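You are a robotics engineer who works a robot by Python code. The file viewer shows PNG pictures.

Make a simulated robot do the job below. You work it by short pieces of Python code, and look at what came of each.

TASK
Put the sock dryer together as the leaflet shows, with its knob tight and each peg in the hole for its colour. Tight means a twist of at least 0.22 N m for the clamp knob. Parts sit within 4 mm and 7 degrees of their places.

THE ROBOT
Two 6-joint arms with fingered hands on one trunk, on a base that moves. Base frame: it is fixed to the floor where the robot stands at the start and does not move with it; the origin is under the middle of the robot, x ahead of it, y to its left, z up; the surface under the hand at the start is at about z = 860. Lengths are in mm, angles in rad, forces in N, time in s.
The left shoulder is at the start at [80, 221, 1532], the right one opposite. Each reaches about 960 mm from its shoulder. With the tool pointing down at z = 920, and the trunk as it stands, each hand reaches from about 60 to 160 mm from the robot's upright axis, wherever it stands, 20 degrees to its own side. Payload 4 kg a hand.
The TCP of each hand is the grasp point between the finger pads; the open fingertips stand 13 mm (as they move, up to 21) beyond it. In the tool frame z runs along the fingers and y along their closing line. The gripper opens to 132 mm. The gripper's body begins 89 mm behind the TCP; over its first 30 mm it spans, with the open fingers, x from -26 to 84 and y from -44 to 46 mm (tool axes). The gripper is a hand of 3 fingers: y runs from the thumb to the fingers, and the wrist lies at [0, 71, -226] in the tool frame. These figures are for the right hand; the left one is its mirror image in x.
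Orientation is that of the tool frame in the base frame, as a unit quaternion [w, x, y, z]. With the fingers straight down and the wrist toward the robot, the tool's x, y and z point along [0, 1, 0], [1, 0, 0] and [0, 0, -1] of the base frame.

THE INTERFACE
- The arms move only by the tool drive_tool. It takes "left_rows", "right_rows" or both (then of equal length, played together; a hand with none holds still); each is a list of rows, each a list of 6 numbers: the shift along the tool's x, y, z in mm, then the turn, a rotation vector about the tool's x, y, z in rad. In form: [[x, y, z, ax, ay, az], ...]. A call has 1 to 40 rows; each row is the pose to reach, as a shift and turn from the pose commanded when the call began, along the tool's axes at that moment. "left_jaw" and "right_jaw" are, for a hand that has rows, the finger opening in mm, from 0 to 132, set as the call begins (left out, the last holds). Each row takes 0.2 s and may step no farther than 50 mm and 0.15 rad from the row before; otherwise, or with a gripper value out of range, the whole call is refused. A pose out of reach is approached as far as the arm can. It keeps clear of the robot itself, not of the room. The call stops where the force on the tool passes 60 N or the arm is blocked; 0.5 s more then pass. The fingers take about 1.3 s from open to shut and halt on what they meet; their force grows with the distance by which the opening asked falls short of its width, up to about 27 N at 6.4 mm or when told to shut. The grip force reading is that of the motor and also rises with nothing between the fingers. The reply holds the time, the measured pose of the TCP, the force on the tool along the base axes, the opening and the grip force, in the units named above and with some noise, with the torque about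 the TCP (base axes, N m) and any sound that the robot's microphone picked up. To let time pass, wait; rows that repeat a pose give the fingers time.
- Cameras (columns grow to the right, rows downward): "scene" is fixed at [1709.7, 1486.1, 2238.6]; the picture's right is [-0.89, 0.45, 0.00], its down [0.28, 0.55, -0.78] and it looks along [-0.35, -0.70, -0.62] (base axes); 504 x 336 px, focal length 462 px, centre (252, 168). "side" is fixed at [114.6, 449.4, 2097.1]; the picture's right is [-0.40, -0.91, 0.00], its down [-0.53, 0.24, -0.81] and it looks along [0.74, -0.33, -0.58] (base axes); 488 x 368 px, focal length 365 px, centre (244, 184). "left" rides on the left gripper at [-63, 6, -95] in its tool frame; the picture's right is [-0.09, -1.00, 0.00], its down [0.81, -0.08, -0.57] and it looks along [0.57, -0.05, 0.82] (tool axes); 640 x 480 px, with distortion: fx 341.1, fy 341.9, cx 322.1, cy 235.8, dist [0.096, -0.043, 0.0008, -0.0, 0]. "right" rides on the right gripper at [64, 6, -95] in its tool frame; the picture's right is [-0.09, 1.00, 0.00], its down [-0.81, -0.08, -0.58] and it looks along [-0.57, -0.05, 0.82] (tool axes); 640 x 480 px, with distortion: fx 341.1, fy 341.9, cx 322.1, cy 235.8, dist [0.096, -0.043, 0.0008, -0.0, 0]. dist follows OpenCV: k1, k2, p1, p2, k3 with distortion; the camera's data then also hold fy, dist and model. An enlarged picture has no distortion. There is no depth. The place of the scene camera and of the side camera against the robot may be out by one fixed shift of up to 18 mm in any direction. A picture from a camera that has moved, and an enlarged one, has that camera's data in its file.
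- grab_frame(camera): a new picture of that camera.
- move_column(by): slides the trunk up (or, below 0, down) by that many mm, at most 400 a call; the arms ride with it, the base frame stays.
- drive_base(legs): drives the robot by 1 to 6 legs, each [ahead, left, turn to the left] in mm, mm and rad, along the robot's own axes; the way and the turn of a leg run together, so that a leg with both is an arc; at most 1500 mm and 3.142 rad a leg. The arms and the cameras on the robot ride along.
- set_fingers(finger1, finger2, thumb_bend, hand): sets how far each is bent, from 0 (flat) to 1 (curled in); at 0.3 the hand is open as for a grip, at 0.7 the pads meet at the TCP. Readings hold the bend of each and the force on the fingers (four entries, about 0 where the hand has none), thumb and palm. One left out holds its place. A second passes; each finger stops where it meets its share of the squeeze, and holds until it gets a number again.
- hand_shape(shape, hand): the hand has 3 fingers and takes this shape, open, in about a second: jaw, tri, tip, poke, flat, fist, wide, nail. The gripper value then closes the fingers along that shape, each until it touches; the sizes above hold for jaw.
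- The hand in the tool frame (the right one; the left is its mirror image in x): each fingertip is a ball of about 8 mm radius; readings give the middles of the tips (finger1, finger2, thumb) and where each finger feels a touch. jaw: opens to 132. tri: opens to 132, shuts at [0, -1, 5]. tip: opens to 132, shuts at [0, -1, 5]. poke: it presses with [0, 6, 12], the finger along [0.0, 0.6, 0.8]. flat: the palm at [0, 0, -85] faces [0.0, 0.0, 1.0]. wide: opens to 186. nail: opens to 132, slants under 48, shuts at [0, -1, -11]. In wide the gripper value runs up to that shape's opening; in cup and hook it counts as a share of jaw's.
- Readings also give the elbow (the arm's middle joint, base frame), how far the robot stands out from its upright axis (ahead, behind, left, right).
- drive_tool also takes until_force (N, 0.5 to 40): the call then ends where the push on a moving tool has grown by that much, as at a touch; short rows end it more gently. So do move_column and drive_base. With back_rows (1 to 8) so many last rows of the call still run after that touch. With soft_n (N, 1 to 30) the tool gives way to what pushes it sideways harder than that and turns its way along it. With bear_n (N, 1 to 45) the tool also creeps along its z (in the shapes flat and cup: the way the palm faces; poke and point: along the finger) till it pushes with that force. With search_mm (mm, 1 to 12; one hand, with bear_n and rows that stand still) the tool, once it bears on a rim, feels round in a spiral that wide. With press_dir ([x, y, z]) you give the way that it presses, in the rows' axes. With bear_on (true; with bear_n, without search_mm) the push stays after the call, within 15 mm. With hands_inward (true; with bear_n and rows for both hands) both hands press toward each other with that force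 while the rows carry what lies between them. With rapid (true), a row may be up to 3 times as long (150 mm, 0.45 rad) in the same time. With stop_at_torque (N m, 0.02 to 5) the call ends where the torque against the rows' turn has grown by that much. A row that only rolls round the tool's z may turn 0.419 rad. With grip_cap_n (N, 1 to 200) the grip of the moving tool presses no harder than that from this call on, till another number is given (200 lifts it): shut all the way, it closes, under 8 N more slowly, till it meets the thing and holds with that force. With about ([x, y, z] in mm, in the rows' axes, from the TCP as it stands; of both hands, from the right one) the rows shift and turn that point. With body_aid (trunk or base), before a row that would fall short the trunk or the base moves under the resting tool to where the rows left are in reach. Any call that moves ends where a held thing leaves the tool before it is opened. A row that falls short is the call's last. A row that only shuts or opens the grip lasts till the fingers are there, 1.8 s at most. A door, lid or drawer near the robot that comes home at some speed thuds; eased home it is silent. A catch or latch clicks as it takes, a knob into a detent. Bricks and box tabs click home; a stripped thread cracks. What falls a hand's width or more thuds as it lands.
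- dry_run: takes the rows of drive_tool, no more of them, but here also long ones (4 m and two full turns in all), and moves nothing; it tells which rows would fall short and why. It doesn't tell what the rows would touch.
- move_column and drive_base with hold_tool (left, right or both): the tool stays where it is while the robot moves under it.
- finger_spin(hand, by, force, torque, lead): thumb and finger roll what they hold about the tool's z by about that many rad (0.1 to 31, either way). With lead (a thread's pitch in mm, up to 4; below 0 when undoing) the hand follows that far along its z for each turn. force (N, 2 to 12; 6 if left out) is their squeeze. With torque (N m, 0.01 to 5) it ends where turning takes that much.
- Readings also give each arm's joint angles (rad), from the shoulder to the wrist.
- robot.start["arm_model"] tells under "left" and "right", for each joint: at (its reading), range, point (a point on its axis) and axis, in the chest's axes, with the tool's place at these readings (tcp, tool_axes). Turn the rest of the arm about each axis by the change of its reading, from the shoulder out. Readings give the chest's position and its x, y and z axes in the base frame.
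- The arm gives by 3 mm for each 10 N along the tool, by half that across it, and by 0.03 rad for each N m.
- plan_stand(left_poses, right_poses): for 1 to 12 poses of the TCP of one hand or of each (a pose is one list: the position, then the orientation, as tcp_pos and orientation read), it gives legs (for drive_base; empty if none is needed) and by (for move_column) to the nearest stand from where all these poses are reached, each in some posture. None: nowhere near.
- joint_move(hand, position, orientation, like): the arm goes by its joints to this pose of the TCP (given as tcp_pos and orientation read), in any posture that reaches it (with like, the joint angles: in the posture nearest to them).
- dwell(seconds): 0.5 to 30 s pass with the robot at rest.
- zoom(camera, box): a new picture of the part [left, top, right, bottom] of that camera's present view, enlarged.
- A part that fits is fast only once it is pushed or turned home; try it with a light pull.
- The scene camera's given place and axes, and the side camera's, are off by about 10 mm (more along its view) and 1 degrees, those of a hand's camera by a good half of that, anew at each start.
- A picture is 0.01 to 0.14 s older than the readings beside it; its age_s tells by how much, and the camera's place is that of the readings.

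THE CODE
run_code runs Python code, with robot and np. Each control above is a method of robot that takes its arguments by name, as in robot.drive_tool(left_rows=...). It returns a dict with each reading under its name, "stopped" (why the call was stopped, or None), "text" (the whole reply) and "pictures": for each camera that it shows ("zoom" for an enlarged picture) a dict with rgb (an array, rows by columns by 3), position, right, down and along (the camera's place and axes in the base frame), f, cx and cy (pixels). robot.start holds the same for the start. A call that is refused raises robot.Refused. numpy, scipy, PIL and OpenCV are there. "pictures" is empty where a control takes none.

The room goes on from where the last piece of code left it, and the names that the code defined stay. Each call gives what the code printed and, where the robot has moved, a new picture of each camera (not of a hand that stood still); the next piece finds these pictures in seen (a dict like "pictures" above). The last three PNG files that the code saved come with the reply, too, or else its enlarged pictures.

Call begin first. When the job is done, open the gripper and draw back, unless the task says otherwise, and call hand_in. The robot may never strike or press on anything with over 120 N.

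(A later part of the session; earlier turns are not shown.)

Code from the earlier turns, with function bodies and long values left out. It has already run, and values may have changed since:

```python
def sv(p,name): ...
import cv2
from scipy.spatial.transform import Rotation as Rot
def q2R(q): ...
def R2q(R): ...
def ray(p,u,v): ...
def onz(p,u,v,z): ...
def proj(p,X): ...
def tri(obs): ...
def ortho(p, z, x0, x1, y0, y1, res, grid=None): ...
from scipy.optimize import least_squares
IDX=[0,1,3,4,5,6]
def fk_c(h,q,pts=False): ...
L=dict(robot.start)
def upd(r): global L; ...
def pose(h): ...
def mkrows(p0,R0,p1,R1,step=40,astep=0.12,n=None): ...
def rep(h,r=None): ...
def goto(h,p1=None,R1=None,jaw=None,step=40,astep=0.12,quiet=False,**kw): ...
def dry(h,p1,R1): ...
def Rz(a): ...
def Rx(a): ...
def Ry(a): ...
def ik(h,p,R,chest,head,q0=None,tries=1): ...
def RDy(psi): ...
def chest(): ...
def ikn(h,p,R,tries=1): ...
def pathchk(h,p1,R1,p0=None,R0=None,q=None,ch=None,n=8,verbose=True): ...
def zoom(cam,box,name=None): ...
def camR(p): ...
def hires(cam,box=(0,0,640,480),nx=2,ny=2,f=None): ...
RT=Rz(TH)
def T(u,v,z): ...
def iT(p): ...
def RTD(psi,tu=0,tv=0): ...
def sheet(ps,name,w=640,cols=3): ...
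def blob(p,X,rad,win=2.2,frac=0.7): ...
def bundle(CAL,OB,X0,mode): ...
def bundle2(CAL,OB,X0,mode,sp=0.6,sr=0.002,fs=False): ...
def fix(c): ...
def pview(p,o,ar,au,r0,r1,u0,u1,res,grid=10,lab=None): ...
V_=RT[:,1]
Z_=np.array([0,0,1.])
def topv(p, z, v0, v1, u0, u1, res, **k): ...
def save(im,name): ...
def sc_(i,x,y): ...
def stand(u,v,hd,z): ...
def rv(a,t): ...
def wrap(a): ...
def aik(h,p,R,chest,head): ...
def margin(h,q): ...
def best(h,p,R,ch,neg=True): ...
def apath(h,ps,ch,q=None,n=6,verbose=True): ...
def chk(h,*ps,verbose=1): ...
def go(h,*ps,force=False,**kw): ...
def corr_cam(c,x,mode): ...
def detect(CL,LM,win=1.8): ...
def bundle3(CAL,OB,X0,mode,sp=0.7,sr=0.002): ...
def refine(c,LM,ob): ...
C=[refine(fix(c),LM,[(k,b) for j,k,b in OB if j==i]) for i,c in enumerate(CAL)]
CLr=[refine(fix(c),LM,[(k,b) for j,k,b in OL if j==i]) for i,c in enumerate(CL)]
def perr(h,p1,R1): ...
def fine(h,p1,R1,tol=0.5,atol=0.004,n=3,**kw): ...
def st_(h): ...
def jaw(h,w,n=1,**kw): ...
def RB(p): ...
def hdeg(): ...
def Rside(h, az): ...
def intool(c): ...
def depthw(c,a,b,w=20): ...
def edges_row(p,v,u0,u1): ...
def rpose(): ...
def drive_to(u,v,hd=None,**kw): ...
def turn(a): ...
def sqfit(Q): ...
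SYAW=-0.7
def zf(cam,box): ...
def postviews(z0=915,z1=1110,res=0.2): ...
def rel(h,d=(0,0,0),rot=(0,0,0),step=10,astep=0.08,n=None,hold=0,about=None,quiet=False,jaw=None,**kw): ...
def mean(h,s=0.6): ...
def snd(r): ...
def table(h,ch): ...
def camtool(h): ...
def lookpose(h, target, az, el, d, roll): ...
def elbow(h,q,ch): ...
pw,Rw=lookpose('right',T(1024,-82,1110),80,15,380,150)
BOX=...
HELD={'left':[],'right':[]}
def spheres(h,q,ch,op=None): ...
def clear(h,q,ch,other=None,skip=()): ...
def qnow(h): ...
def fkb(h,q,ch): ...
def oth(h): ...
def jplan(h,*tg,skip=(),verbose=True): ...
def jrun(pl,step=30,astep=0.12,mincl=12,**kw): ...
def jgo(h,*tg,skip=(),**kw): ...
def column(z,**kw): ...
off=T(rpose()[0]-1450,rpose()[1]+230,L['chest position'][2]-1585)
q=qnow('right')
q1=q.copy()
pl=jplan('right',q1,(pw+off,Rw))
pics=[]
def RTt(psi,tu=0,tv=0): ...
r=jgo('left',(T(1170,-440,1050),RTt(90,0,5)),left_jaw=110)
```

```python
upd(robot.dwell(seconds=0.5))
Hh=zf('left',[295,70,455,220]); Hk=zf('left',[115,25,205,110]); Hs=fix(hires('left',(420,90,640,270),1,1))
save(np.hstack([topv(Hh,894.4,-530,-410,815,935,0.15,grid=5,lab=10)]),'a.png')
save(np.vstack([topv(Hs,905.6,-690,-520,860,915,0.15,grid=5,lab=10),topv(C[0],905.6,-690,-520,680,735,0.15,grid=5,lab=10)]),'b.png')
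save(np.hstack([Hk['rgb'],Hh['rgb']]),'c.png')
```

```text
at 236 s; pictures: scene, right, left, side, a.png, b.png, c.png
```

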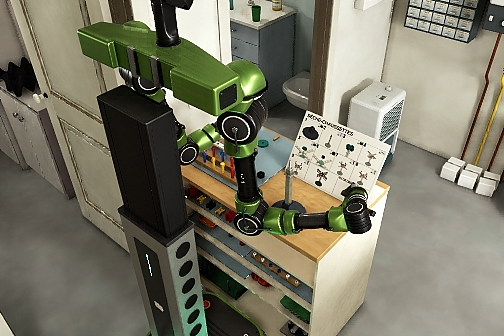

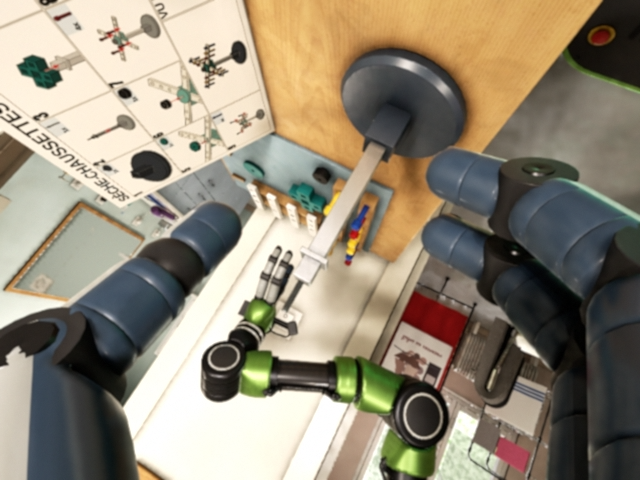

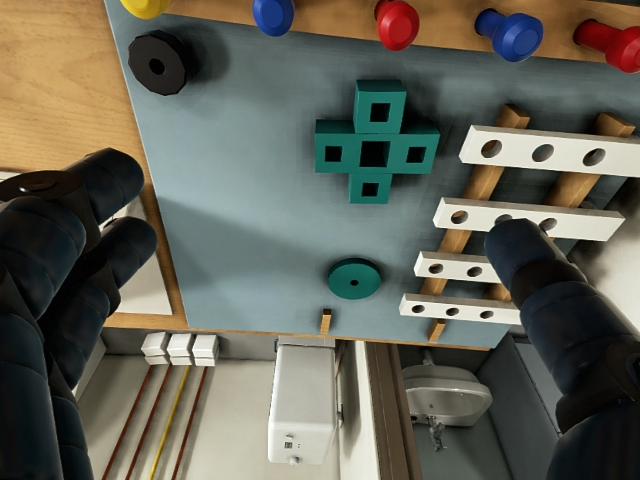

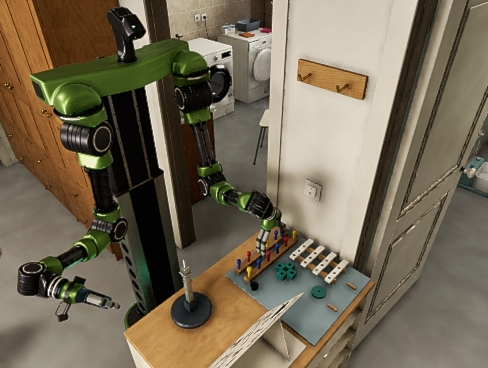

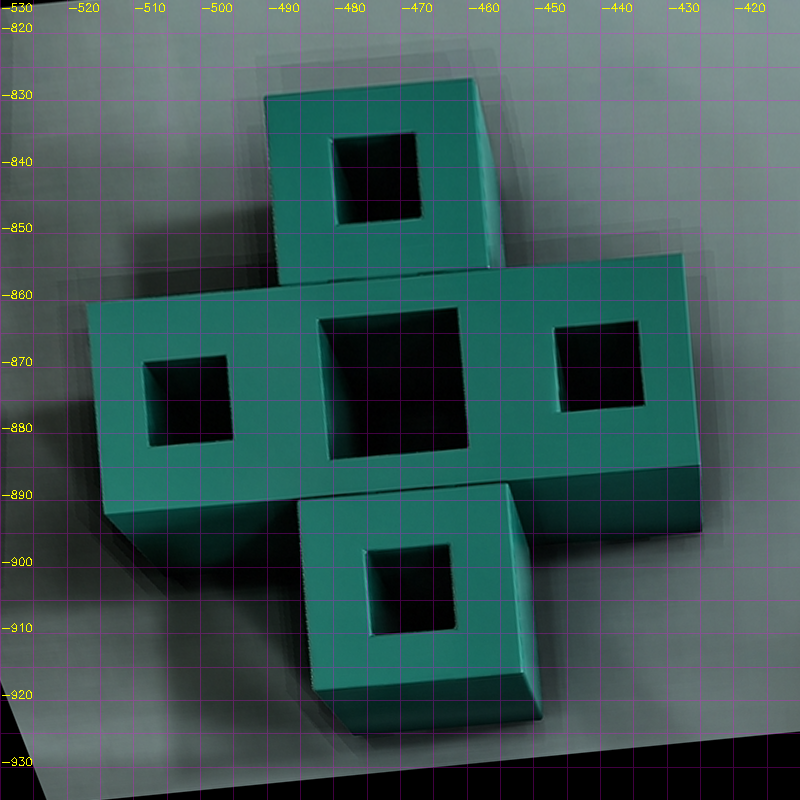

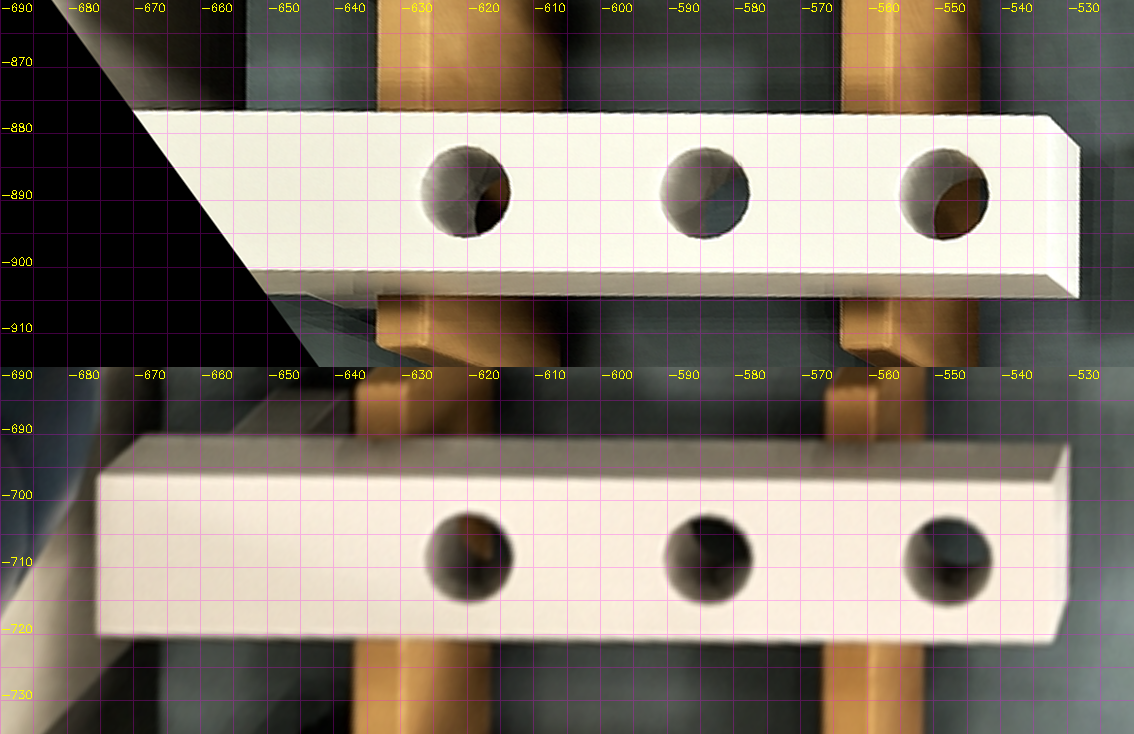

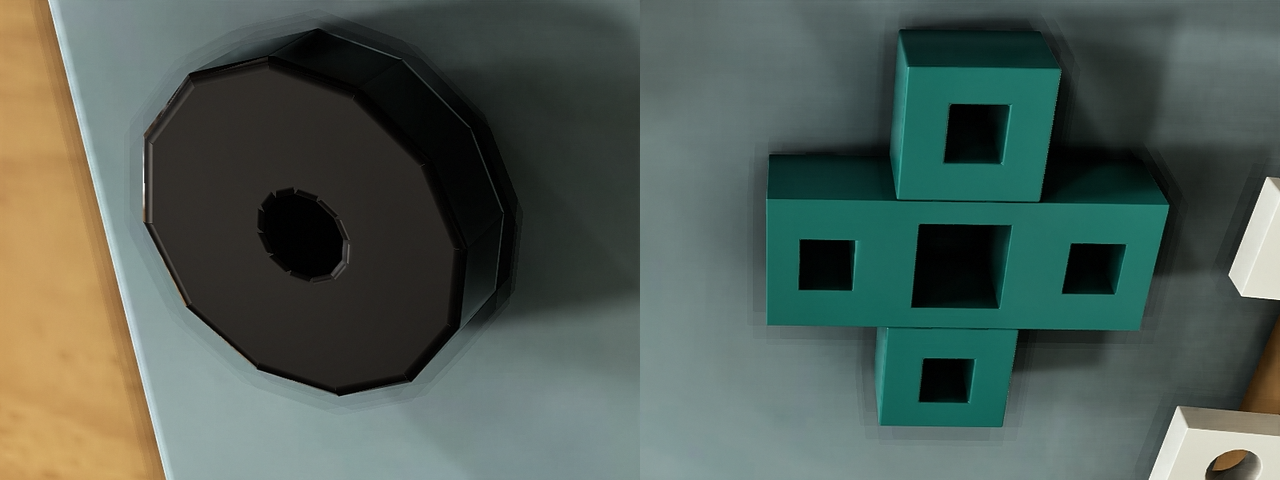

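```python
Hw=fix(hires('left',(60,0,640,120),3,1))
k=2.0
def big(p,box,name=None,k=2):
    im=cv2.resize(p['rgb'][box[1]:box[3],box[0]:box[2]],None,fx=k,fy=k,interpolation=cv2.INTER_CUBIC); return im
ims=[topv(c,950,-680,-290,925,1040,0.3,grid=10,lab=20) for c in (C[0],CLr[2],Hw)]
save(np.vstack(ims),'a.png')
# side views of the tenon of the nearest arm and of a peg
save(np.vstack([pview(c,T(702.5,0,0),V_,Z_,-690,-600,860,915,0.1,grid=5,lab=10) for c in (C[0],CLr[2])]),'b.png')
```

```text
at 236 s; pictures: a.png, b.png
```

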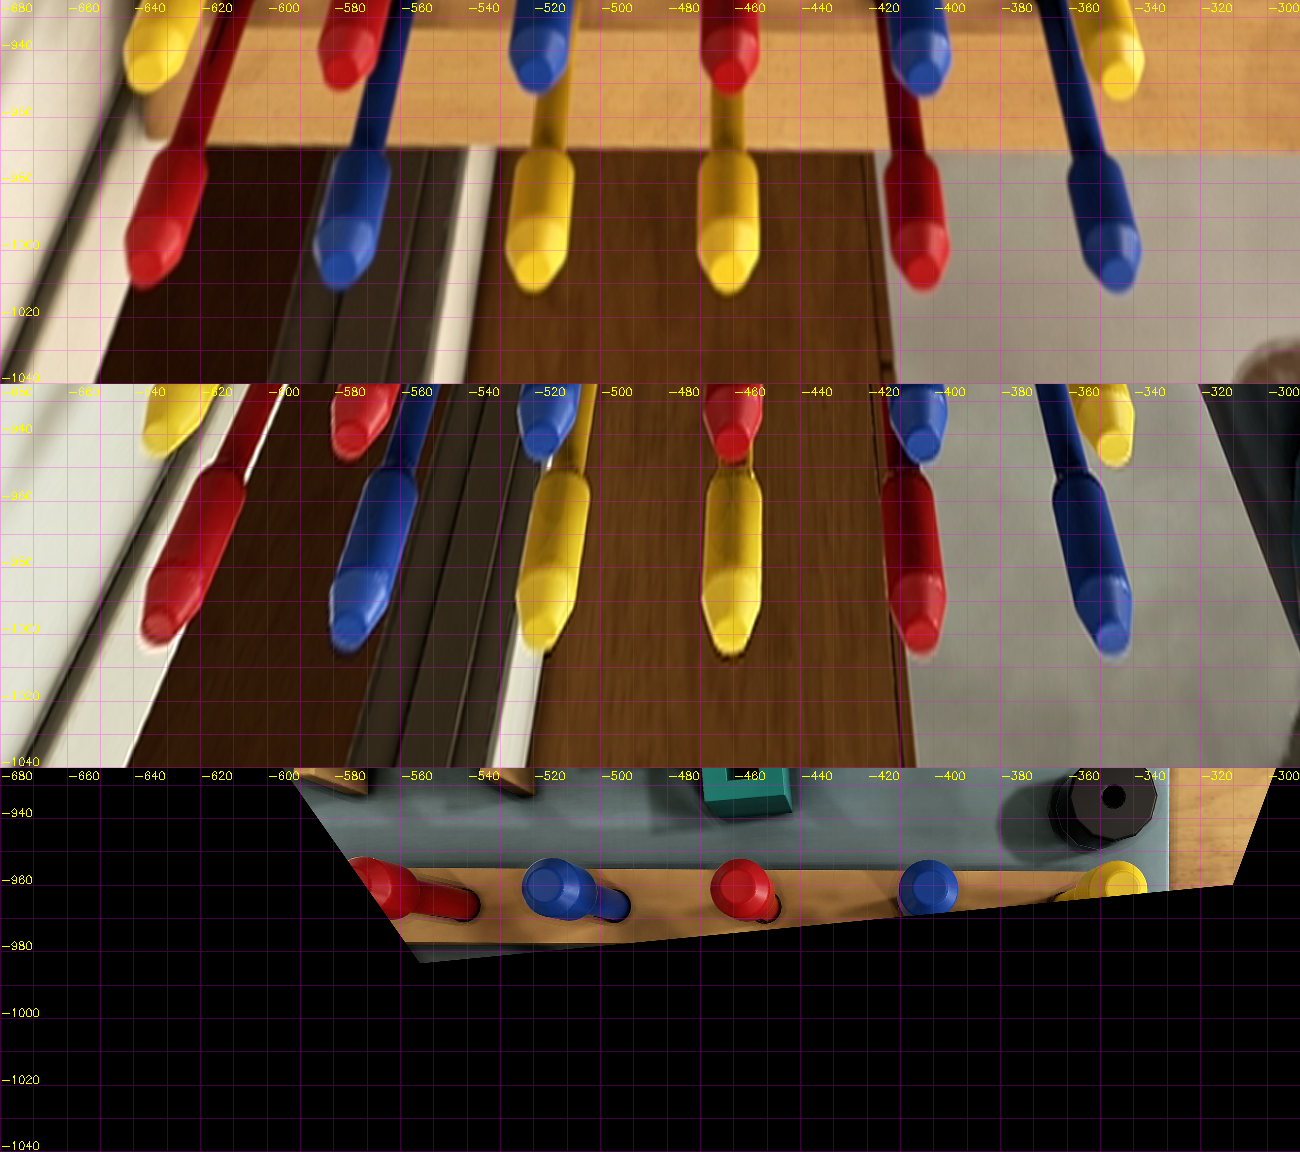

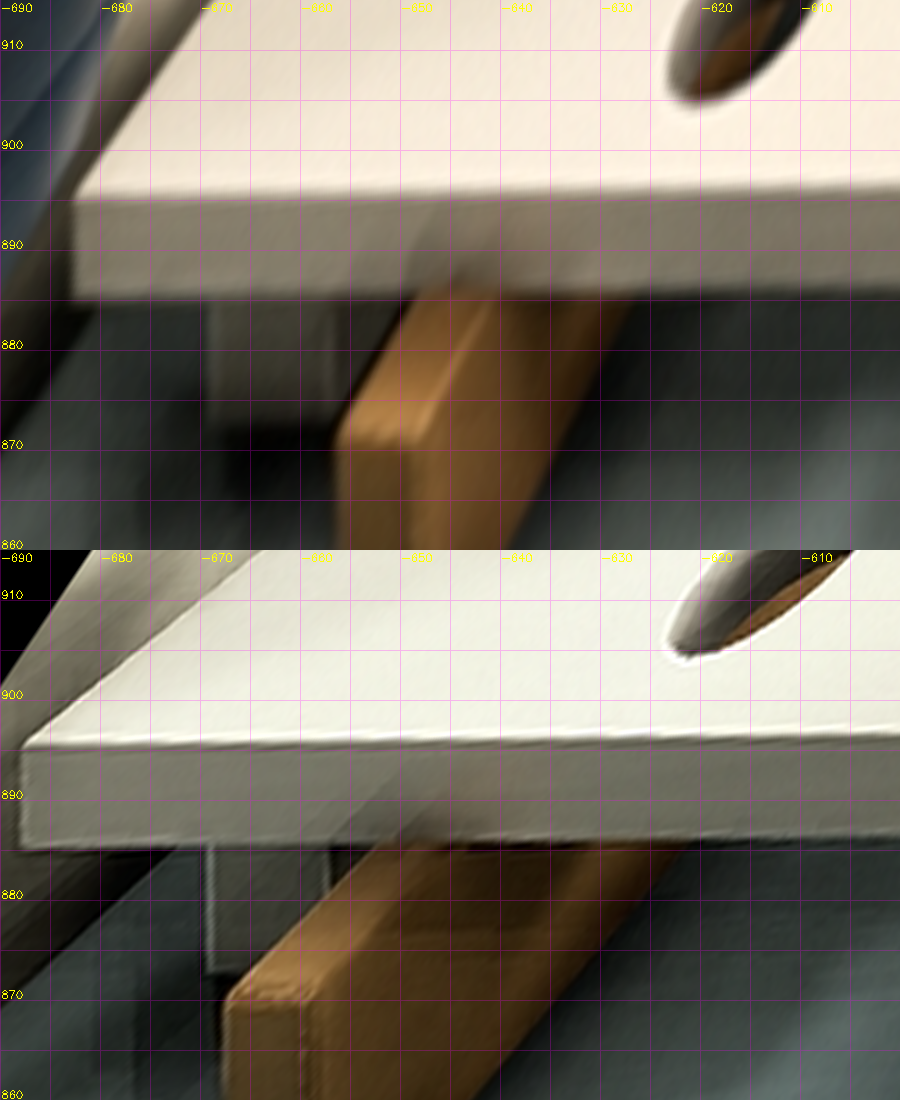

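```python
BOX['pegs']=[950,1031,-650,-333,870,941]
HUB=np.array([872.6,-471.1,894.4]); psi=49.75
Rh=RTD(psi); ph=T(*HUB[:2],886.5)+Rh[:,1]*6
jaw('left',80)
fine('left',ph+[0,0,45],Rh,n=1)
fine('left',ph,Rh,step=10,n=1)
```

```text
left t 237.2 T [ 919.5 -428.1 1048.5] F [-0.4  0.3  0.1] M [-0.04 -0.02  0.02] open 80.3 grip 0.1 J [-0.23  0.19  1.8  -0.77 -1.96 -1.64] 
left t 239.6 T [ 877.9 -465.7  931.8] F [-0.3 -0.1  0.3] M [ 0.02  0.02 -0.02] open 80.7 grip 0.1 J [-0.1   0.16  1.49 -0.58 -1.26 -2.11] 
left t 241.9 T [ 875.6 -467.1  887.3] F [-0.2 -0.7  0.6] M [ 0.   -0.02  0.02] open 80.7 grip 0.1 J [-0.1   0.18  1.33 -0.62 -1.14 -2.04]
at 242 s; pictures: scene, left, side
```

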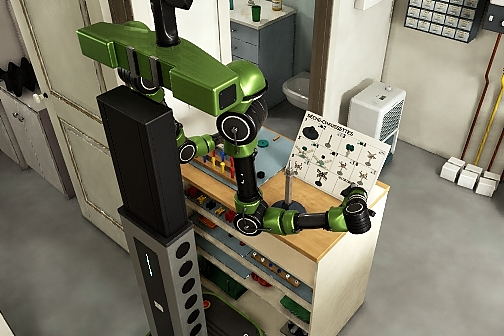

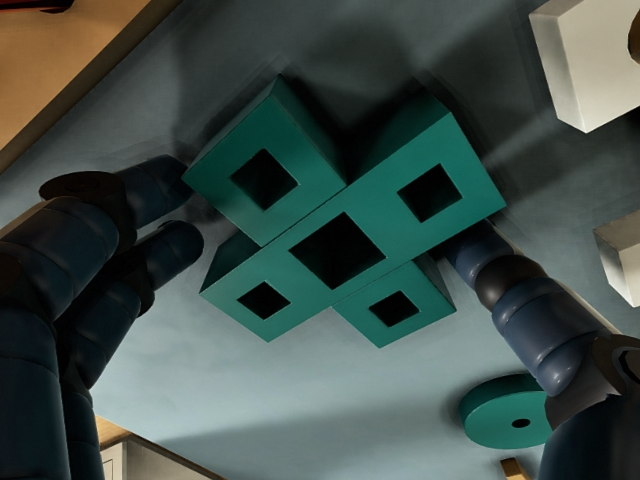

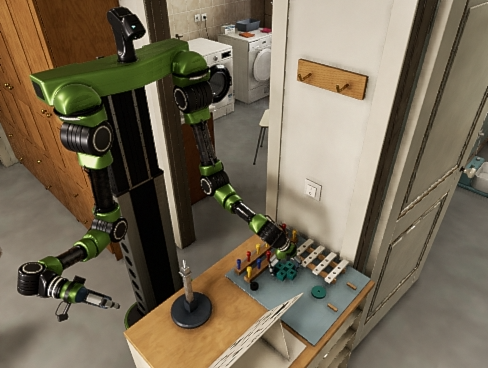

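```python
def close(h,cap,w=0):
    upd(robot.drive_tool(**{h+'_rows':[[0]*6],h+'_jaw':w},grip_cap_n=cap)); upd(robot.drive_tool(**{h+'_rows':[[0]*6]*3})); st_(h)
    print(' tips',L[h+'_fingertips'],'touch',L.get(h+'_touch'),'ff',L[h+'_finger forces'])
close('left',16)
Ga=zf('left',[170,60,520,360])
rel('left',(0,0,15),step=4); mean('left'); print(L['left_fingertips'],L['left_finger forces'])
Gb=zf('left',[170,60,520,360])
save(np.hstack([Ga['rgb'],Gb['rgb']]),'a.png')
```

```text
left t 244.4 T [ 876.7 -467.8  887.1] F [ 0.8 -0.4 -0.7] M [ 0.01 -0.06  0.  ] open 56.8 grip 15.8 J [-0.1   0.18  1.33 -0.62 -1.14 -2.04] 
 tips [[-11.8, 37.4, 5.0], [11.9, 35.6, 5.1], [0.7, -36.7, 3.1]] touch [[-15.3, 32.9, 4.3], [14.6, 32.0, 4.9], [0.3, -32.7, 4.3]] ff [8.0, 8.2, 0.1, 0.1, 15.4, 0.0]
left t 245.6 T [ 876.4 -466.8  900.7] F [-0.2 -0.  -1.2] M [-0.04 -0.01  0.  ] open 56.8 grip 15.9 J [-0.1   0.17  1.39 -0.61 -1.18 -2.06] 
left T [ 876.2 -466.8  900.8] meanF [-0.16 -0.14 -0.81] M [-0.01 -0.01  0.03]
[[-11.8, 37.4, 5.0], [11.9, 35.6, 5.1], [0.7, -36.7, 3.1]] [8.0, 8.2, 0.0, 0.1, 15.4, 0.1]
at 246 s; pictures: scene, left, side, a.png
```

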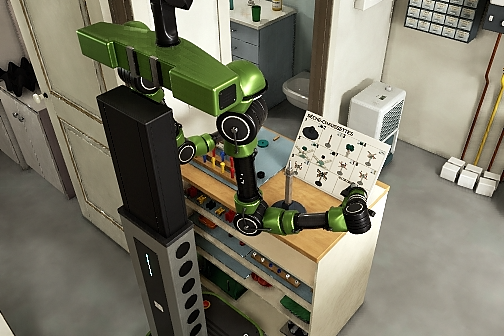

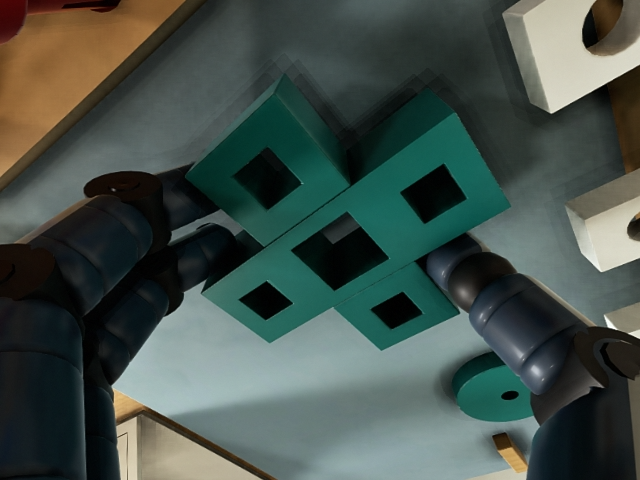

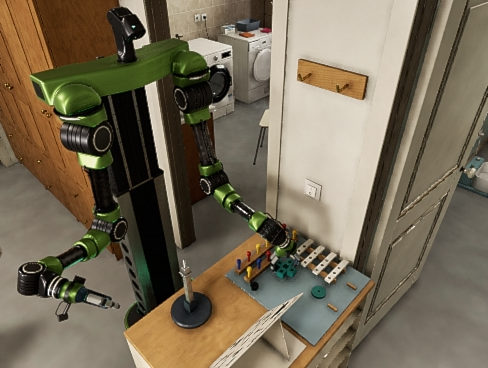

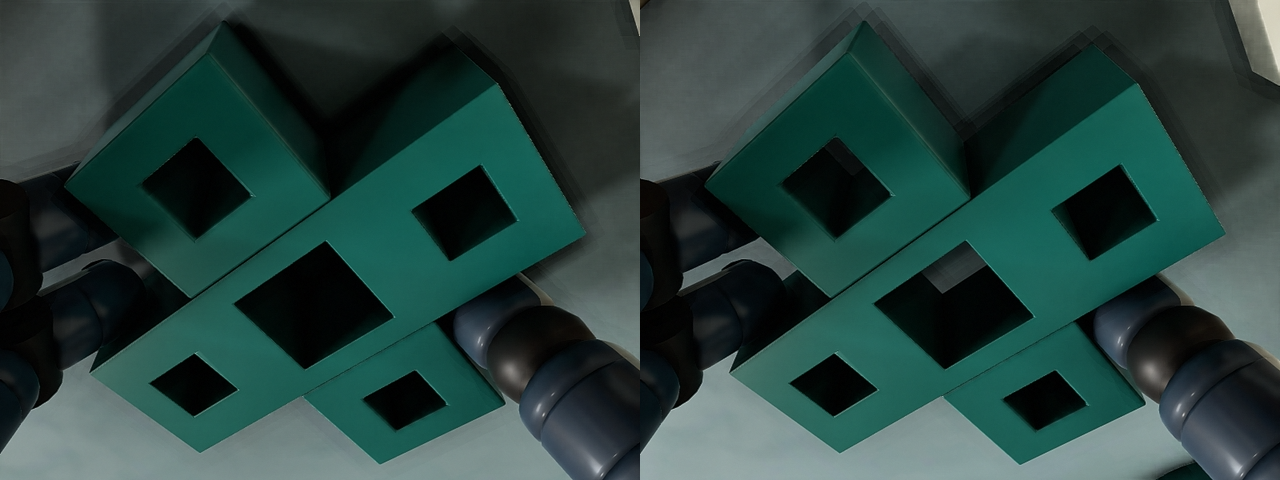

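```python
from scipy.ndimage import map_coordinates,gaussian_filter,gaussian_filter1d
def seg(a,b,n=8,m=0.12,pol=0):
    a=np.array(a,float);b=np.array(b,float); s=np.linspace(m,1-m,n)[:,None]; t=(b-a)/np.linalg.norm(b-a)
    return np.c_[a+(b-a)*s,np.tile(t,(n,1)),np.full(n,pol)]
def square(cx,cy,w,z=0,n=6,pol=0,w2=None):
    h=w/2;g=(w2 or w)/2; P=[(cx-h,cy-g,z),(cx+h,cy-g,z),(cx+h,cy+g,z),(cx-h,cy+g,z)]
    return np.vstack([seg(P[i],P[(i+1)%4],n,pol=pol) for i in range(4)])
def circle(cx,cy,r,z=0,n=24,pol=0,a0=0,a1=360):
    a=np.radians(np.linspace(a0,a1,n,endpoint=False)); return np.c_[cx+r*np.cos(a),cy+r*np.sin(a),np.full(n,z),-np.sin(a),np.cos(a),np.zeros(n),np.full(n,pol)]
# pol=+1: brighter outside (counter-clockwise outline seen from +z), -1: brighter inside, 0: any
def projn(c,X):
    k=(X-c['position'])@camR(c); return np.c_[k[:,0]/k[:,2]*c['f']+c['cx'],k[:,1]/k[:,2]*c['f']+c['cy']]
def efit(views,M,p0,R0,free=(1,1,1,1,1,1),ws=(3,1.5,0.7,0.5),prior=None,show=None,mask=None,minq=1.5):
    p=np.array(p0,float);R=np.array(R0,float); free=np.array(free,bool); views=views if isinstance(views,list) else [views]
    Ms=M if isinstance(M,list) else [M]*len(views)
    G=[gaussian_filter(c['rgb'].astype('f4'),(0.8,0.8,0)) for c in views]
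    for w in ws:
        obs=[]
        for c,g,M in zip(views,G,Ms):
            X=p+M[:,:3]@R.T; uv=projn(c,X); t=projn(c,X+0.1*M[:,3:6]@R.T)-uv; t/=np.linalg.norm(t,axis=1)[:,None]; nr=np.c_[t[:,1],-t[:,0]]
            out=projn(c,X+0.1*np.cross(M[:,3:6],[0,0,1])@R.T)-uv; nr*=np.where((out*nr).sum(1)<0,-1,1)[:,None]
            sc=c['f']/np.linalg.norm(p-c['position']); W=max(3,w*sc); s=np.arange(-W-2,W+2.01,0.5)
            prof=0
            for o in (-2,0,2):
                q=uv[:,None]+s[None,:,None]*nr[:,None]+o*t[:,None]
                prof=prof+np.stack([map_coordinates(g[...,k],[q[...,1],q[...,0]],order=1,mode='nearest') for k in range(3)],-1)/3
            d=np.gradient(prof,axis=1)*2; mag=np.linalg.norm(d,axis=2)/1.7; sg=np.sign(d.sum(2))
            mag=np.where((M[:,6:7]!=0)&(sg!=M[:,6:7]),0,mag); sco=mag*np.exp(-0.5*(s/W/0.9)**2); sco[:,:3]=0; sco[:,-3:]=0
            i=sco.argmax(1).clip(1,len(s)-2); a=np.arange(len(i)); y0,y1,y2=mag[a,i-1],mag[a,i],mag[a,i+1]
            off=s[i]+0.5*np.clip(0.5*(y0-y2)/np.minimum(y0-2*y1+y2,-1e-6),-1,1)
            H,Wd=g.shape[:2]; ok=(y1>minq)&(y1>=y0)&(y1>=y2)&(uv[:,0]>W)&(uv[:,1]>W)&(uv[:,0]<Wd-W)&(uv[:,1]<H-W)
            if mask is not None: ok&=mask(c,uv)
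            obs.append((c,M[ok,:3],(uv+off[:,None]*nr)[ok],nr[ok],sc,len(M)))
        def app(x):
            y=np.zeros(6);y[free]=x; return p+R@y[:3],R@Rot.from_rotvec(y[3:]).as_matrix()
        def f(x):
            pp,RR=app(x); r=[((projn(c,pp+P@RR.T)-e)*n).sum(1)/sc/(0.12*max(1,w)) for c,P,e,n,sc,_ in obs]
            if prior is not None: r.append(np.r_[np.array(R0).T@(pp-p0),Rot.from_matrix(np.array(R0).T@RR).as_rotvec()]/np.array(prior))
            return np.concatenate(r)
        s_=least_squares(f,np.zeros(free.sum()),loss='cauchy',x_scale=np.array([1,1,1,.02,.02,.02])[free]); p,R=app(s_.x)
    n=sum(len(o[1]) for o in obs); res=s_.fun[:n]*0.12*max(1,w)
    q=dict(n=n,N=sum(o[5] for o in obs),med=round(float(np.median(np.abs(res))),3),inl=int((np.abs(res)<0.3).sum()))
    if show:
        ims=[]
        for c,M in zip(views,Ms):
            im=c['rgb'].copy(); uv=projn(c,p+M[:,:3]@R.T)
            for u,v in uv: cv2.circle(im,(int(u*16),int(v*16)),20,(255,0,255),-1,cv2.LINE_AA,4)
            ims.append(im)
        H=max(i.shape[0] for i in ims); save(np.hstack([np.pad(i,((0,H-i.shape[0]),(0,0),(0,0))) for i in ims]),show)
    return p,R,q
def ypr(R): # in T frame: yaw, tilt toward u, tilt toward v of the z axis
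    A=RT.T@R; return np.degrees([np.arctan2(A[1,0],A[0,0]),np.arcsin(A[0,2]),np.arcsin(A[1,2])]).round(2)
PK=30.85
MHUB=np.vstack([square(0,0,21.0,n=8,pol=1)]+[square(x,y,12.8,pol=1) for x,y in ((PK,0),(-PK,0),(0,PK),(0,-PK))])
p,R,q=efit(Hh,MHUB,T(*HUB),RT@Rz(4.75)); print(iT(p),ypr(R),q)
def inhand(c,p,R):
    pt,Rt=c['pose']; d=fix(c) if False else c; o,Rct=camtool(c['cam']); Rt=camR(c)@Rct.T; pt=c['position']-Rt@o
    return Rt.T@(p-pt),Rt.T@R
def toolof(c):
    o,Rct=camtool(c['cam']); Rt=camR(c)@Rct.T; return c['position']-Rt@o,Rt
for g,dz in ((Ga,0),(Gb,14)):
    p,R,q=efit(g,MHUB,T(*HUB)+[0,0,dz],RT@Rz(4.75),show='a.png'); print(iT(p),ypr(R),q,inhand(g,p,R)[0])
hub_in=inhand(Gb,p,R)
```

```text
[ 872.605 -471.01   894.534] [ 4.71  0.3  -0.08] {'n': 119, 'N': 128, 'med': 0.055, 'inl': 119}
[ 872.727 -471.468  894.604] [4.45 0.55 0.04] {'n': 106, 'N': 128, 'med': 0.033, 'inl': 106} [ 0.144 -4.514 -9.325]
[ 872.769 -469.88   908.223] [4.41 0.74 0.04] {'n': 117, 'N': 128, 'med': 0.035, 'inl': 117} [ 0.086 -4.513 -9.333]
at 246 s; pictures: a.png
```

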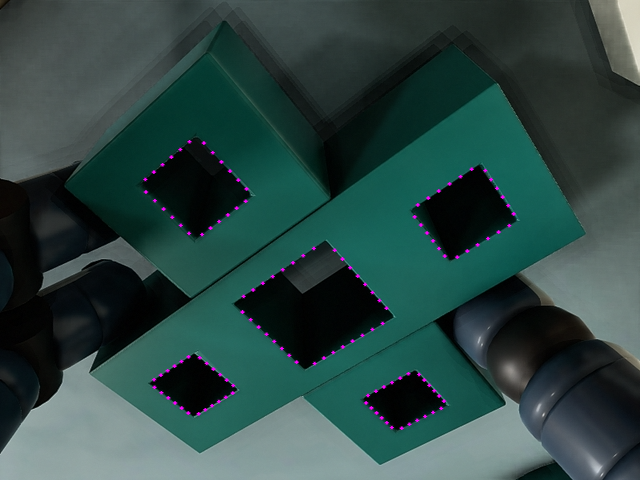

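```python
def toolfor(pobj,Robj,inh): 
    R=Robj@inh[1].T; return np.array(pobj)-R@inh[0],R
HELD['left']=[((0,-4.5,3),48)]
rel('left',(0,0,90),step=15)
column(1585)
ptop,Rtop=toolfor(T(1024.3,-82,1190),RT@Rz(SYAW),hub_in)
print(iT(ptop),best('left',ptop,Rtop,chest()))
pl=jplan('left',(ptop+T(-40,-120,0),Rtop),(ptop+T(0,-60,0),Rtop))
```

```text
left t 248.2 T [ 874.7 -467.3  993.5] F [ 0.   0.5 -1.9] M [ 0.01 -0.01 -0.02] open 57.0 grip 16.2 J [-0.1   0.18  1.64 -0.57 -1.4  -2.22] 
chest 1586.4 None
[1027.713  -78.978 1180.689] (np.float64(-0.0723485649028186), array([-0.975,  0.456,  0.   ,  1.637, -0.799, -2.079, -1.822]))
  -> [-0.75  0.3   1.88 -0.78 -2.   -2.04] clear (64.0, 'stud3') margin 0.0 zmin 1045
  -> [-0.9   0.34  1.82 -0.81 -2.08 -1.93] clear (9.0, 'stud11') margin -0.07 zmin 1180
at 249 s; pictures: scene, right, left, side
```

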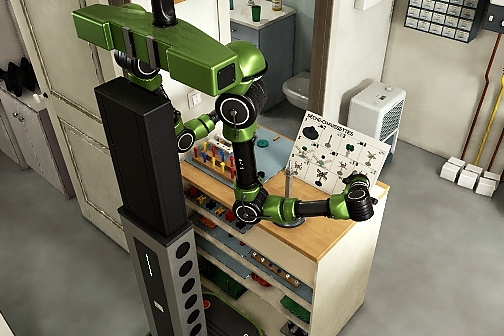

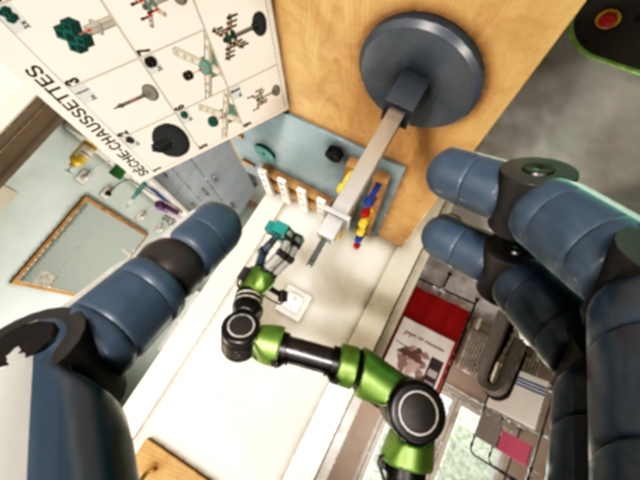

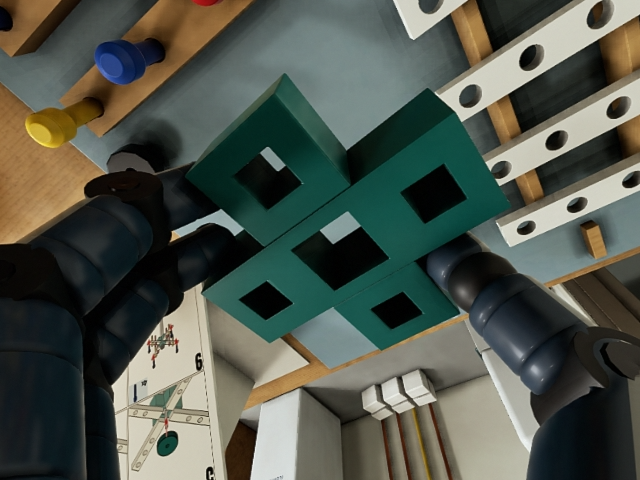

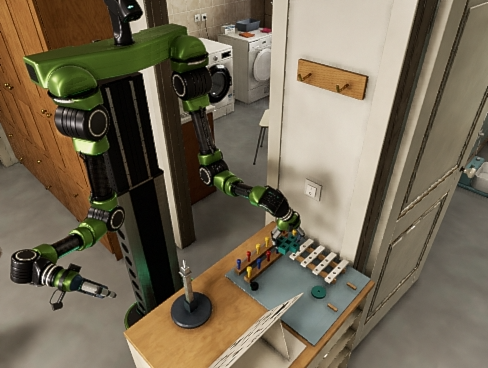

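```python
for su,sv_ in ((1440,-232),(1440,-330),(1520,-232),(1520,-300),(1580,-232),(1580,-300),(1640,-232)):
    ch=stand(su,sv_,180.8,1586)
    print(su,sv_,' '.join('%d:%.2f/%.2f'%(a,best('left',T(1027,-79,1178),RTD(a),ch)[0],best('left',T(1027,-79,1100),RTD(a),ch)[0]) for a in (45,20,0,-20,-45,-70,-90,-110,-135)))
```

```text
1440 -232 45:-0.07/0.07 20:0.16/0.31 0:0.32/0.50 -20:0.31/0.39 -45:-0.09/-0.08 -70:0.22/0.28 -90:0.36/0.54 -110:0.21/0.37 -135:-0.02/0.13
1440 -330 45:-0.02/0.13 20:0.20/0.36 0:0.37/0.53 -20:0.45/0.53 -45:0.03/0.05 -70:0.13/0.17 -90:0.46/0.55 -110:0.36/0.53 -135:0.15/0.30
1520 -232 45:0.06/0.21 20:0.28/0.44 0:0.43/0.61 -20:0.23/0.29 -45:-0.09/-0.08 -70:0.33/0.40 -90:0.39/0.56 -110:0.23/0.38 -135:0.01/0.15
1520 -300 45:0.10/0.26 20:0.32/0.47 0:0.47/0.64 -20:0.33/0.40 -45:-0.11/-0.10 -70:0.27/0.33 -90:0.50/0.67 -110:0.35/0.50 -135:0.13/0.29
1580 -232 45:0.17/0.33 20:0.38/0.55 0:0.52/0.61 -20:0.18/0.23 -45:-0.02/0.00 -70:0.42/0.49 -90:0.43/0.60 -110:0.27/0.43 -135:0.06/0.21
1580 -300 45:0.24/0.36 20:0.44/0.60 0:0.58/0.74 -20:0.29/0.35 -45:-0.10/-0.09 -70:0.36/0.44 -90:0.55/0.73 -110:0.40/0.57 -135:0.21/0.29
1640 -232 45:0.31/0.42 20:0.51/0.66 0:0.50/0.59 -20:0.14/0.18 -45:0.05/0.08 -70:0.51/0.59 -90:0.50/0.66 -110:0.35/0.48 -135:0.16/-0.02
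at 249 s; pictures: none, as the robot has not moved
```

```python
drive_to(1585,-270)
res=[]
for az in range(30,101,10):
  for el in (5,15):
    for roll in range(-180,180,15):
      p,R=lookpose('right',T(1024,-82,1120),az,el,360,roll); m,q=best('right',p,R,chest())
      if m>0.25 and q[1]>-0.2: res.append((az,el,roll,round(m,2),iT(p).round(0),q[IDX].round(2)))
for r_ in res: print(*r_)
```

```text
robot [1584.7 -266.9 -179.2] None stands out [629.0, 290.0, 298.0, 613.0]
40 5 -135 0.27 [1218.   75. 1140.] [ 1.   -0.15  2.08  0.67 -1.74 -2.47]
50 5 -150 0.26 [1187.  107. 1139.] [ 0.97 -0.05  1.99  0.74 -1.64 -2.74]
60 5 105 0.43 [1146.  136. 1139.] [ 1.11 -0.15  1.57  2.05 -1.58  1.47]
60 5 120 0.59 [1147.  136. 1138.] [ 1.11 -0.19  1.71  1.89 -1.42  1.75]
60 5 135 0.7 [1148.  135. 1138.] [ 1.1  -0.2   1.82  1.68 -1.31  2.07]
60 5 150 0.6 [1149.  135. 1137.] [ 1.07 -0.17  1.89  1.44 -1.27  2.4 ]
60 5 165 0.27 [1150.  134. 1138.] [ 1.03 -0.12  1.93  1.21 -1.31  2.73]
60 15 90 0.33 [1142.  130. 1183.] [ 1.09 -0.14  1.69  2.03 -1.68  1.32]
60 15 105 0.5 [1142.  130. 1182.] [ 1.1  -0.19  1.83  1.9  -1.5   1.58]
60 15 150 0.45 [1145.  129. 1181.] [ 1.   -0.17  2.11  1.24 -1.27  2.55]
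70 5 105 0.34 [1106.  154. 1139.] [ 1.04  0.05  1.35  2.03 -1.67  1.5 ]
70 5 120 0.49 [1107.  154. 1138.] [ 1.04  0.01  1.5   1.88 -1.51  1.78]
70 5 135 0.6 [1108.  153. 1138.] [ 1.03  0.    1.61  1.68 -1.41  2.08]
70 5 150 0.62 [1109.  153. 1137.] [ 1.    0.03  1.69  1.46 -1.38  2.39]
70 5 165 0.32 [1110.  153. 1138.] [ 0.97  0.07  1.72  1.25 -1.41  2.68]
70 15 105 0.4 [1104.  147. 1182.] [ 1.03  0.01  1.63  1.91 -1.6   1.61]
70 15 120 0.54 [1105.  147. 1181.] [ 1.02 -0.02  1.76  1.73 -1.47  1.89]
70 15 135 0.62 [1106.  147. 1181.] [ 0.99 -0.02  1.85  1.52 -1.39  2.19]
70 15 150 0.5 [1107.  147. 1181.] [ 0.95  0.02  1.91  1.29 -1.38  2.5 ]
80 5 120 0.39 [1065.  165. 1138.] [ 0.96  0.22  1.24  1.87 -1.62  1.76]
80 5 135 0.49 [1066.  164. 1138.] [ 0.95  0.21  1.37  1.69 -1.52  2.04]
80 5 150 0.54 [1067.  164. 1137.] [ 0.93  0.22  1.44  1.49 -1.47  2.33]
80 5 165 0.41 [1068.  164. 1138.] [ 0.89  0.26  1.47  1.28 -1.49  2.59]
80 15 105 0.3 [1063.  158. 1182.] [ 0.95  0.21  1.38  1.91 -1.71  1.6 ]
80 15 120 0.43 [1064.  158. 1181.] [ 0.94  0.17  1.52  1.75 -1.58  1.87]
80 15 135 0.51 [1065.  158. 1181.] [ 0.92  0.17  1.63  1.55 -1.49  2.15]
80 15 150 0.53 [1066.  157. 1181.] [ 0.89  0.2   1.69  1.34 -1.48  2.44]
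80 15 165 0.3 [1067.  157. 1181.] [ 0.85  0.25  1.71  1.13 -1.52  2.7 ]
90 5 -180 0.31 [1026.  168. 1138.] [ 0.78  0.52  1.15  1.11 -1.59  2.69]
90 5 120 0.26 [1022.  168. 1138.] [ 0.88  0.46  0.89  1.85 -1.74  1.68]
90 5 135 0.39 [1023.  168. 1138.] [ 0.87  0.42  1.05  1.69 -1.62  1.96]
90 5 150 0.45 [1024.  168. 1137.] [ 0.85  0.43  1.15  1.5  -1.56  2.23]
90 5 165 0.45 [1025.  168. 1138.] [ 0.82  0.46  1.18  1.3  -1.56  2.47]
90 15 120 0.32 [1022.  161. 1181.] [ 0.87  0.37  1.24  1.75 -1.69  1.81]
90 15 135 0.41 [1023.  161. 1181.] [ 0.85  0.36  1.37  1.57 -1.59  2.08]
90 15 150 0.45 [1024.  161. 1181.] [ 0.82  0.38  1.44  1.37 -1.56  2.34]
90 15 165 0.41 [1025.  161. 1181.] [ 0.78  0.42  1.46  1.17 -1.58  2.59]
100 5 -180 0.41 [ 982.  164. 1138.] [ 0.7   0.76  0.73  1.11 -1.6   2.49]
100 5 -165 0.26 [ 983.  165. 1139.] [ 0.66  0.87  0.56  0.92 -1.59  2.63]
100 5 150 0.36 [ 980.  164. 1137.] [ 0.77  0.68  0.72  1.48 -1.64  2.05]
100 5 165 0.4 [ 981.  164. 1138.] [ 0.74  0.7   0.77  1.3  -1.6   2.29]
100 15 -180 0.35 [ 984.  158. 1181.] [ 0.67  0.65  1.14  1.   -1.66  2.65]
100 15 135 0.31 [ 980.  157. 1181.] [ 0.77  0.56  1.04  1.57 -1.69  1.96]
100 15 150 0.37 [ 981.  157. 1181.] [ 0.75  0.56  1.14  1.39 -1.64  2.21]
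100 15 165 0.38 [ 983.  158. 1181.] [ 0.71  0.59  1.17  1.19 -1.63  2.44]
at 252 s; pictures: scene, right, left, side
```

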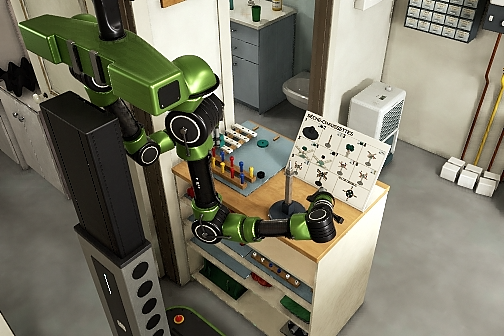

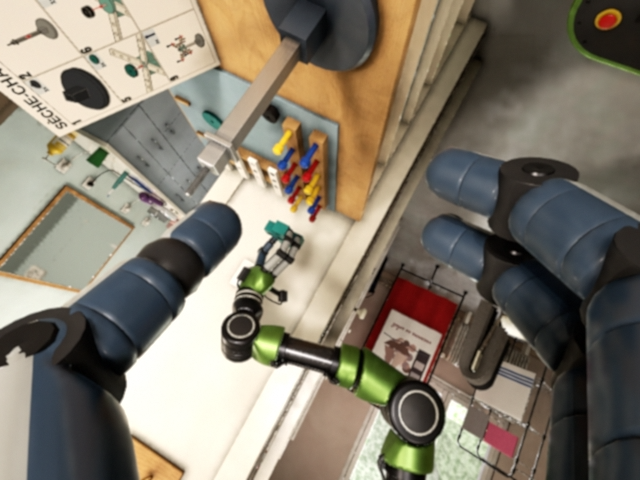

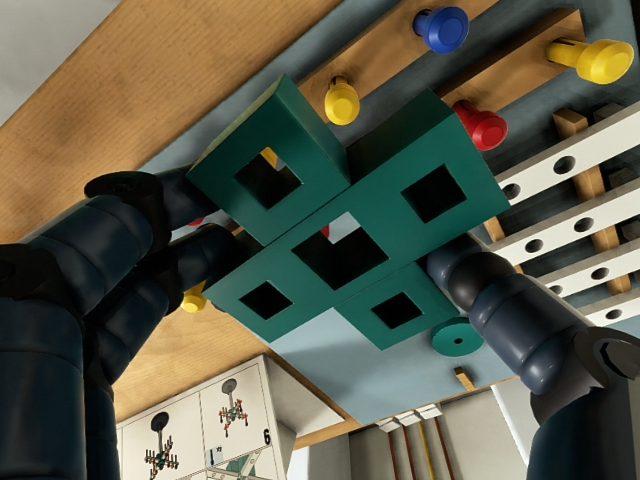

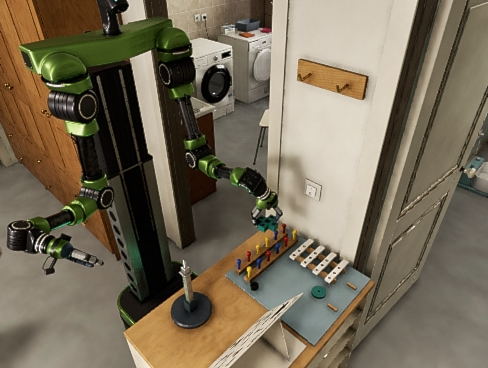

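```python
pw,Rw=lookpose('right',T(1024,-82,1120),70,5,360,150)
jgo('right',(pw,Rw))
jgo('left',(ptop+T(-20,-140,10),Rtop),(ptop+T(-48,48,5),Rtop),mincl=8)
upd(robot.dwell(seconds=0.5))
```

```text
-> [ 1.    0.03  1.69  1.46 -1.38  2.39] clear (213.0, 'post1') margin 0.62 zmin 1137
right t 252.9 T [1111.2  148.6 1139.2] F [ 0.   1.1 -0.7] M [0.04 0.02 0.02] open 59.8 grip 0.3 J [ 1.    0.02  1.71  1.47 -1.39  2.4 ] 
unreachable [ 979.713  -30.978 1185.689]
NOT RUN
at 253 s; pictures: scene, right, side
```

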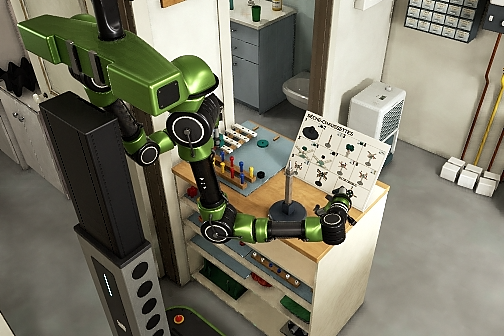

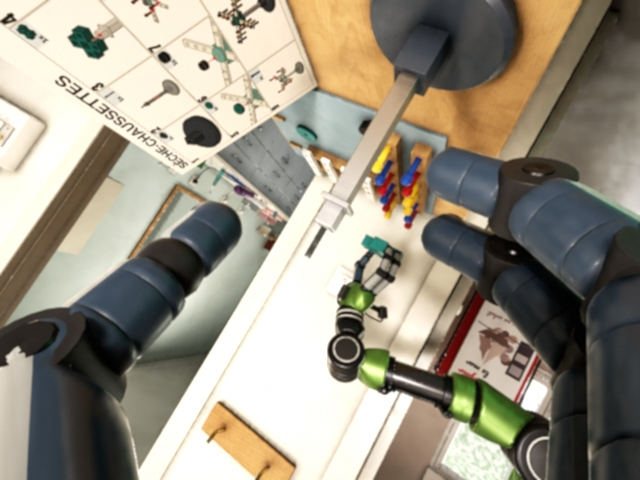

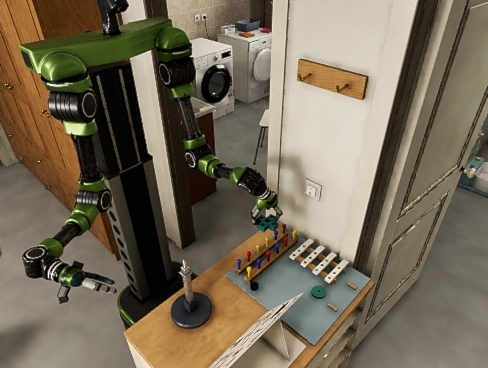

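```python
jgo('left',(ptop+T(-10,-140,10),Rtop),(ptop+T(-20,18,3),Rtop),mincl=5)
upd(robot.dwell(seconds=0.5))
```

```text
-> [-0.64  0.55  1.51 -0.72 -1.85 -2.03] clear (54.0, 'pegs11') margin 0.16 zmin 1046
  -> [-0.82  0.9   0.85 -0.7  -1.73 -1.69] clear (-15.0, 'stud11') margin 0.28 zmin 1182
NOT RUN
at 254 s; pictures: scene, side
```

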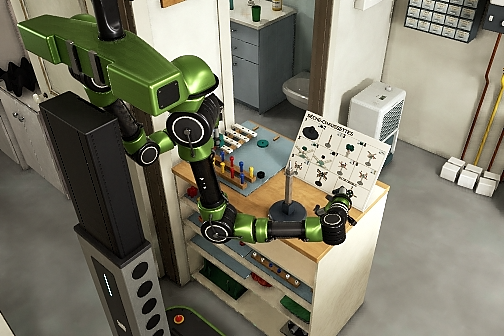

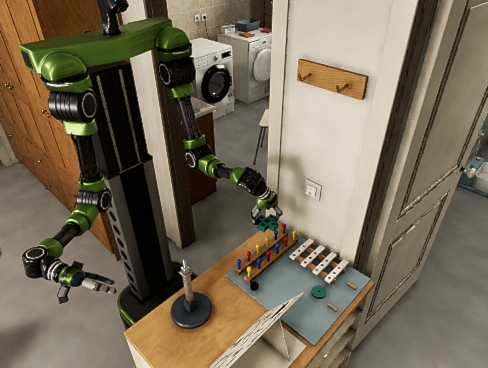

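```python
HELD['left']=[((x,y-4.5,3),14) for x,y in [(0,0),(25,25),(25,-25),(-25,25),(-25,-25),(38,22),(38,-22),(-38,22),(-38,-22)]]
jgo('left',(ptop+T(-10,-140,10),Rtop),(ptop+T(-20,18,3),Rtop),mincl=8)
upd(robot.dwell(seconds=0.5))
```

```text
-> [-0.64  0.55  1.51 -0.72 -1.85 -2.03] clear (81.0, 'stud16') margin 0.16 zmin 1046
  -> [-0.82  0.9   0.85 -0.7  -1.73 -1.69] clear (18.0, 'stud14') margin 0.28 zmin 1182
left t 258.1 T [1006.6  -61.7 1183.3] F [-0.1 -0.1 -1.1] M [ 0.03 -0.04 -0.03] open 57.1 grip 15.6 J [-0.82  0.89  0.89 -0.7  -1.75 -1.7 ]
at 259 s; pictures: scene, left, side
```

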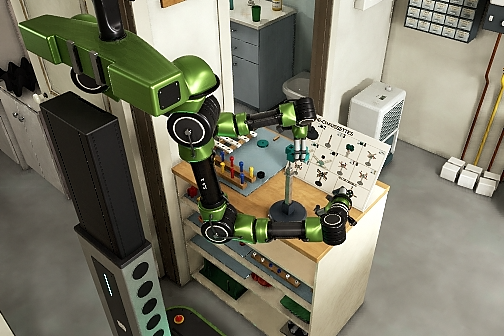

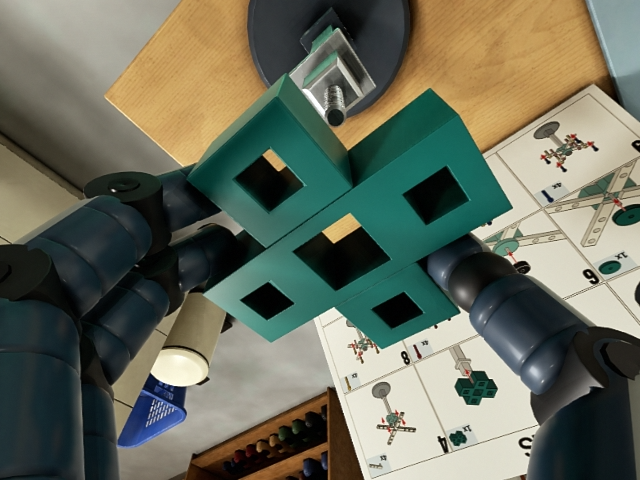

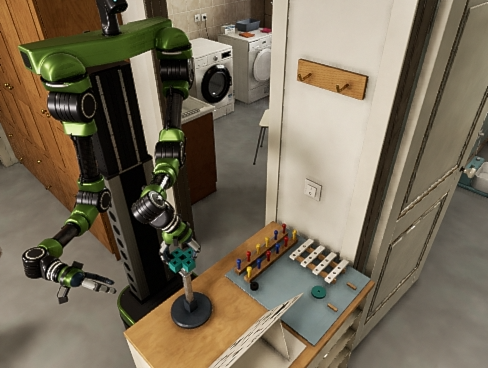

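```python
Pt=zf('left',[270,0,400,135]); Gh=zf('left',[170,60,520,360]); Pr=zf('right',[250,160,370,320])
pt,Rt=toolof(Gh); p,R,q=efit(Gh,MHUB,pt+Rt@hub_in[0],Rt@hub_in[1]); print('hub',iT(p),ypr(R),q,inhand(Gh,p,R)[0]); hub_in=inhand(Gh,p,R)
a=np.hstack([topv(Pt,z,-107,-57,999,1049,0.12,grid=5,lab=10) for z in (1085.5,1110.5,1147)])
save(a,'a.png')
save(pview(Pr,T(1024,-82,0),RT@Rz(160)[:,0],Z_,-70,70,1060,1210,0.2,grid=5,lab=10),'b.png')
```

```text
hub [1001.71   -64.671 1190.588] [-0.51 -1.37  0.55] {'n': 112, 'N': 128, 'med': 0.039, 'inl': 107} [ 0.239 -4.944 -9.71 ]
at 259 s; pictures: a.png, b.png
```

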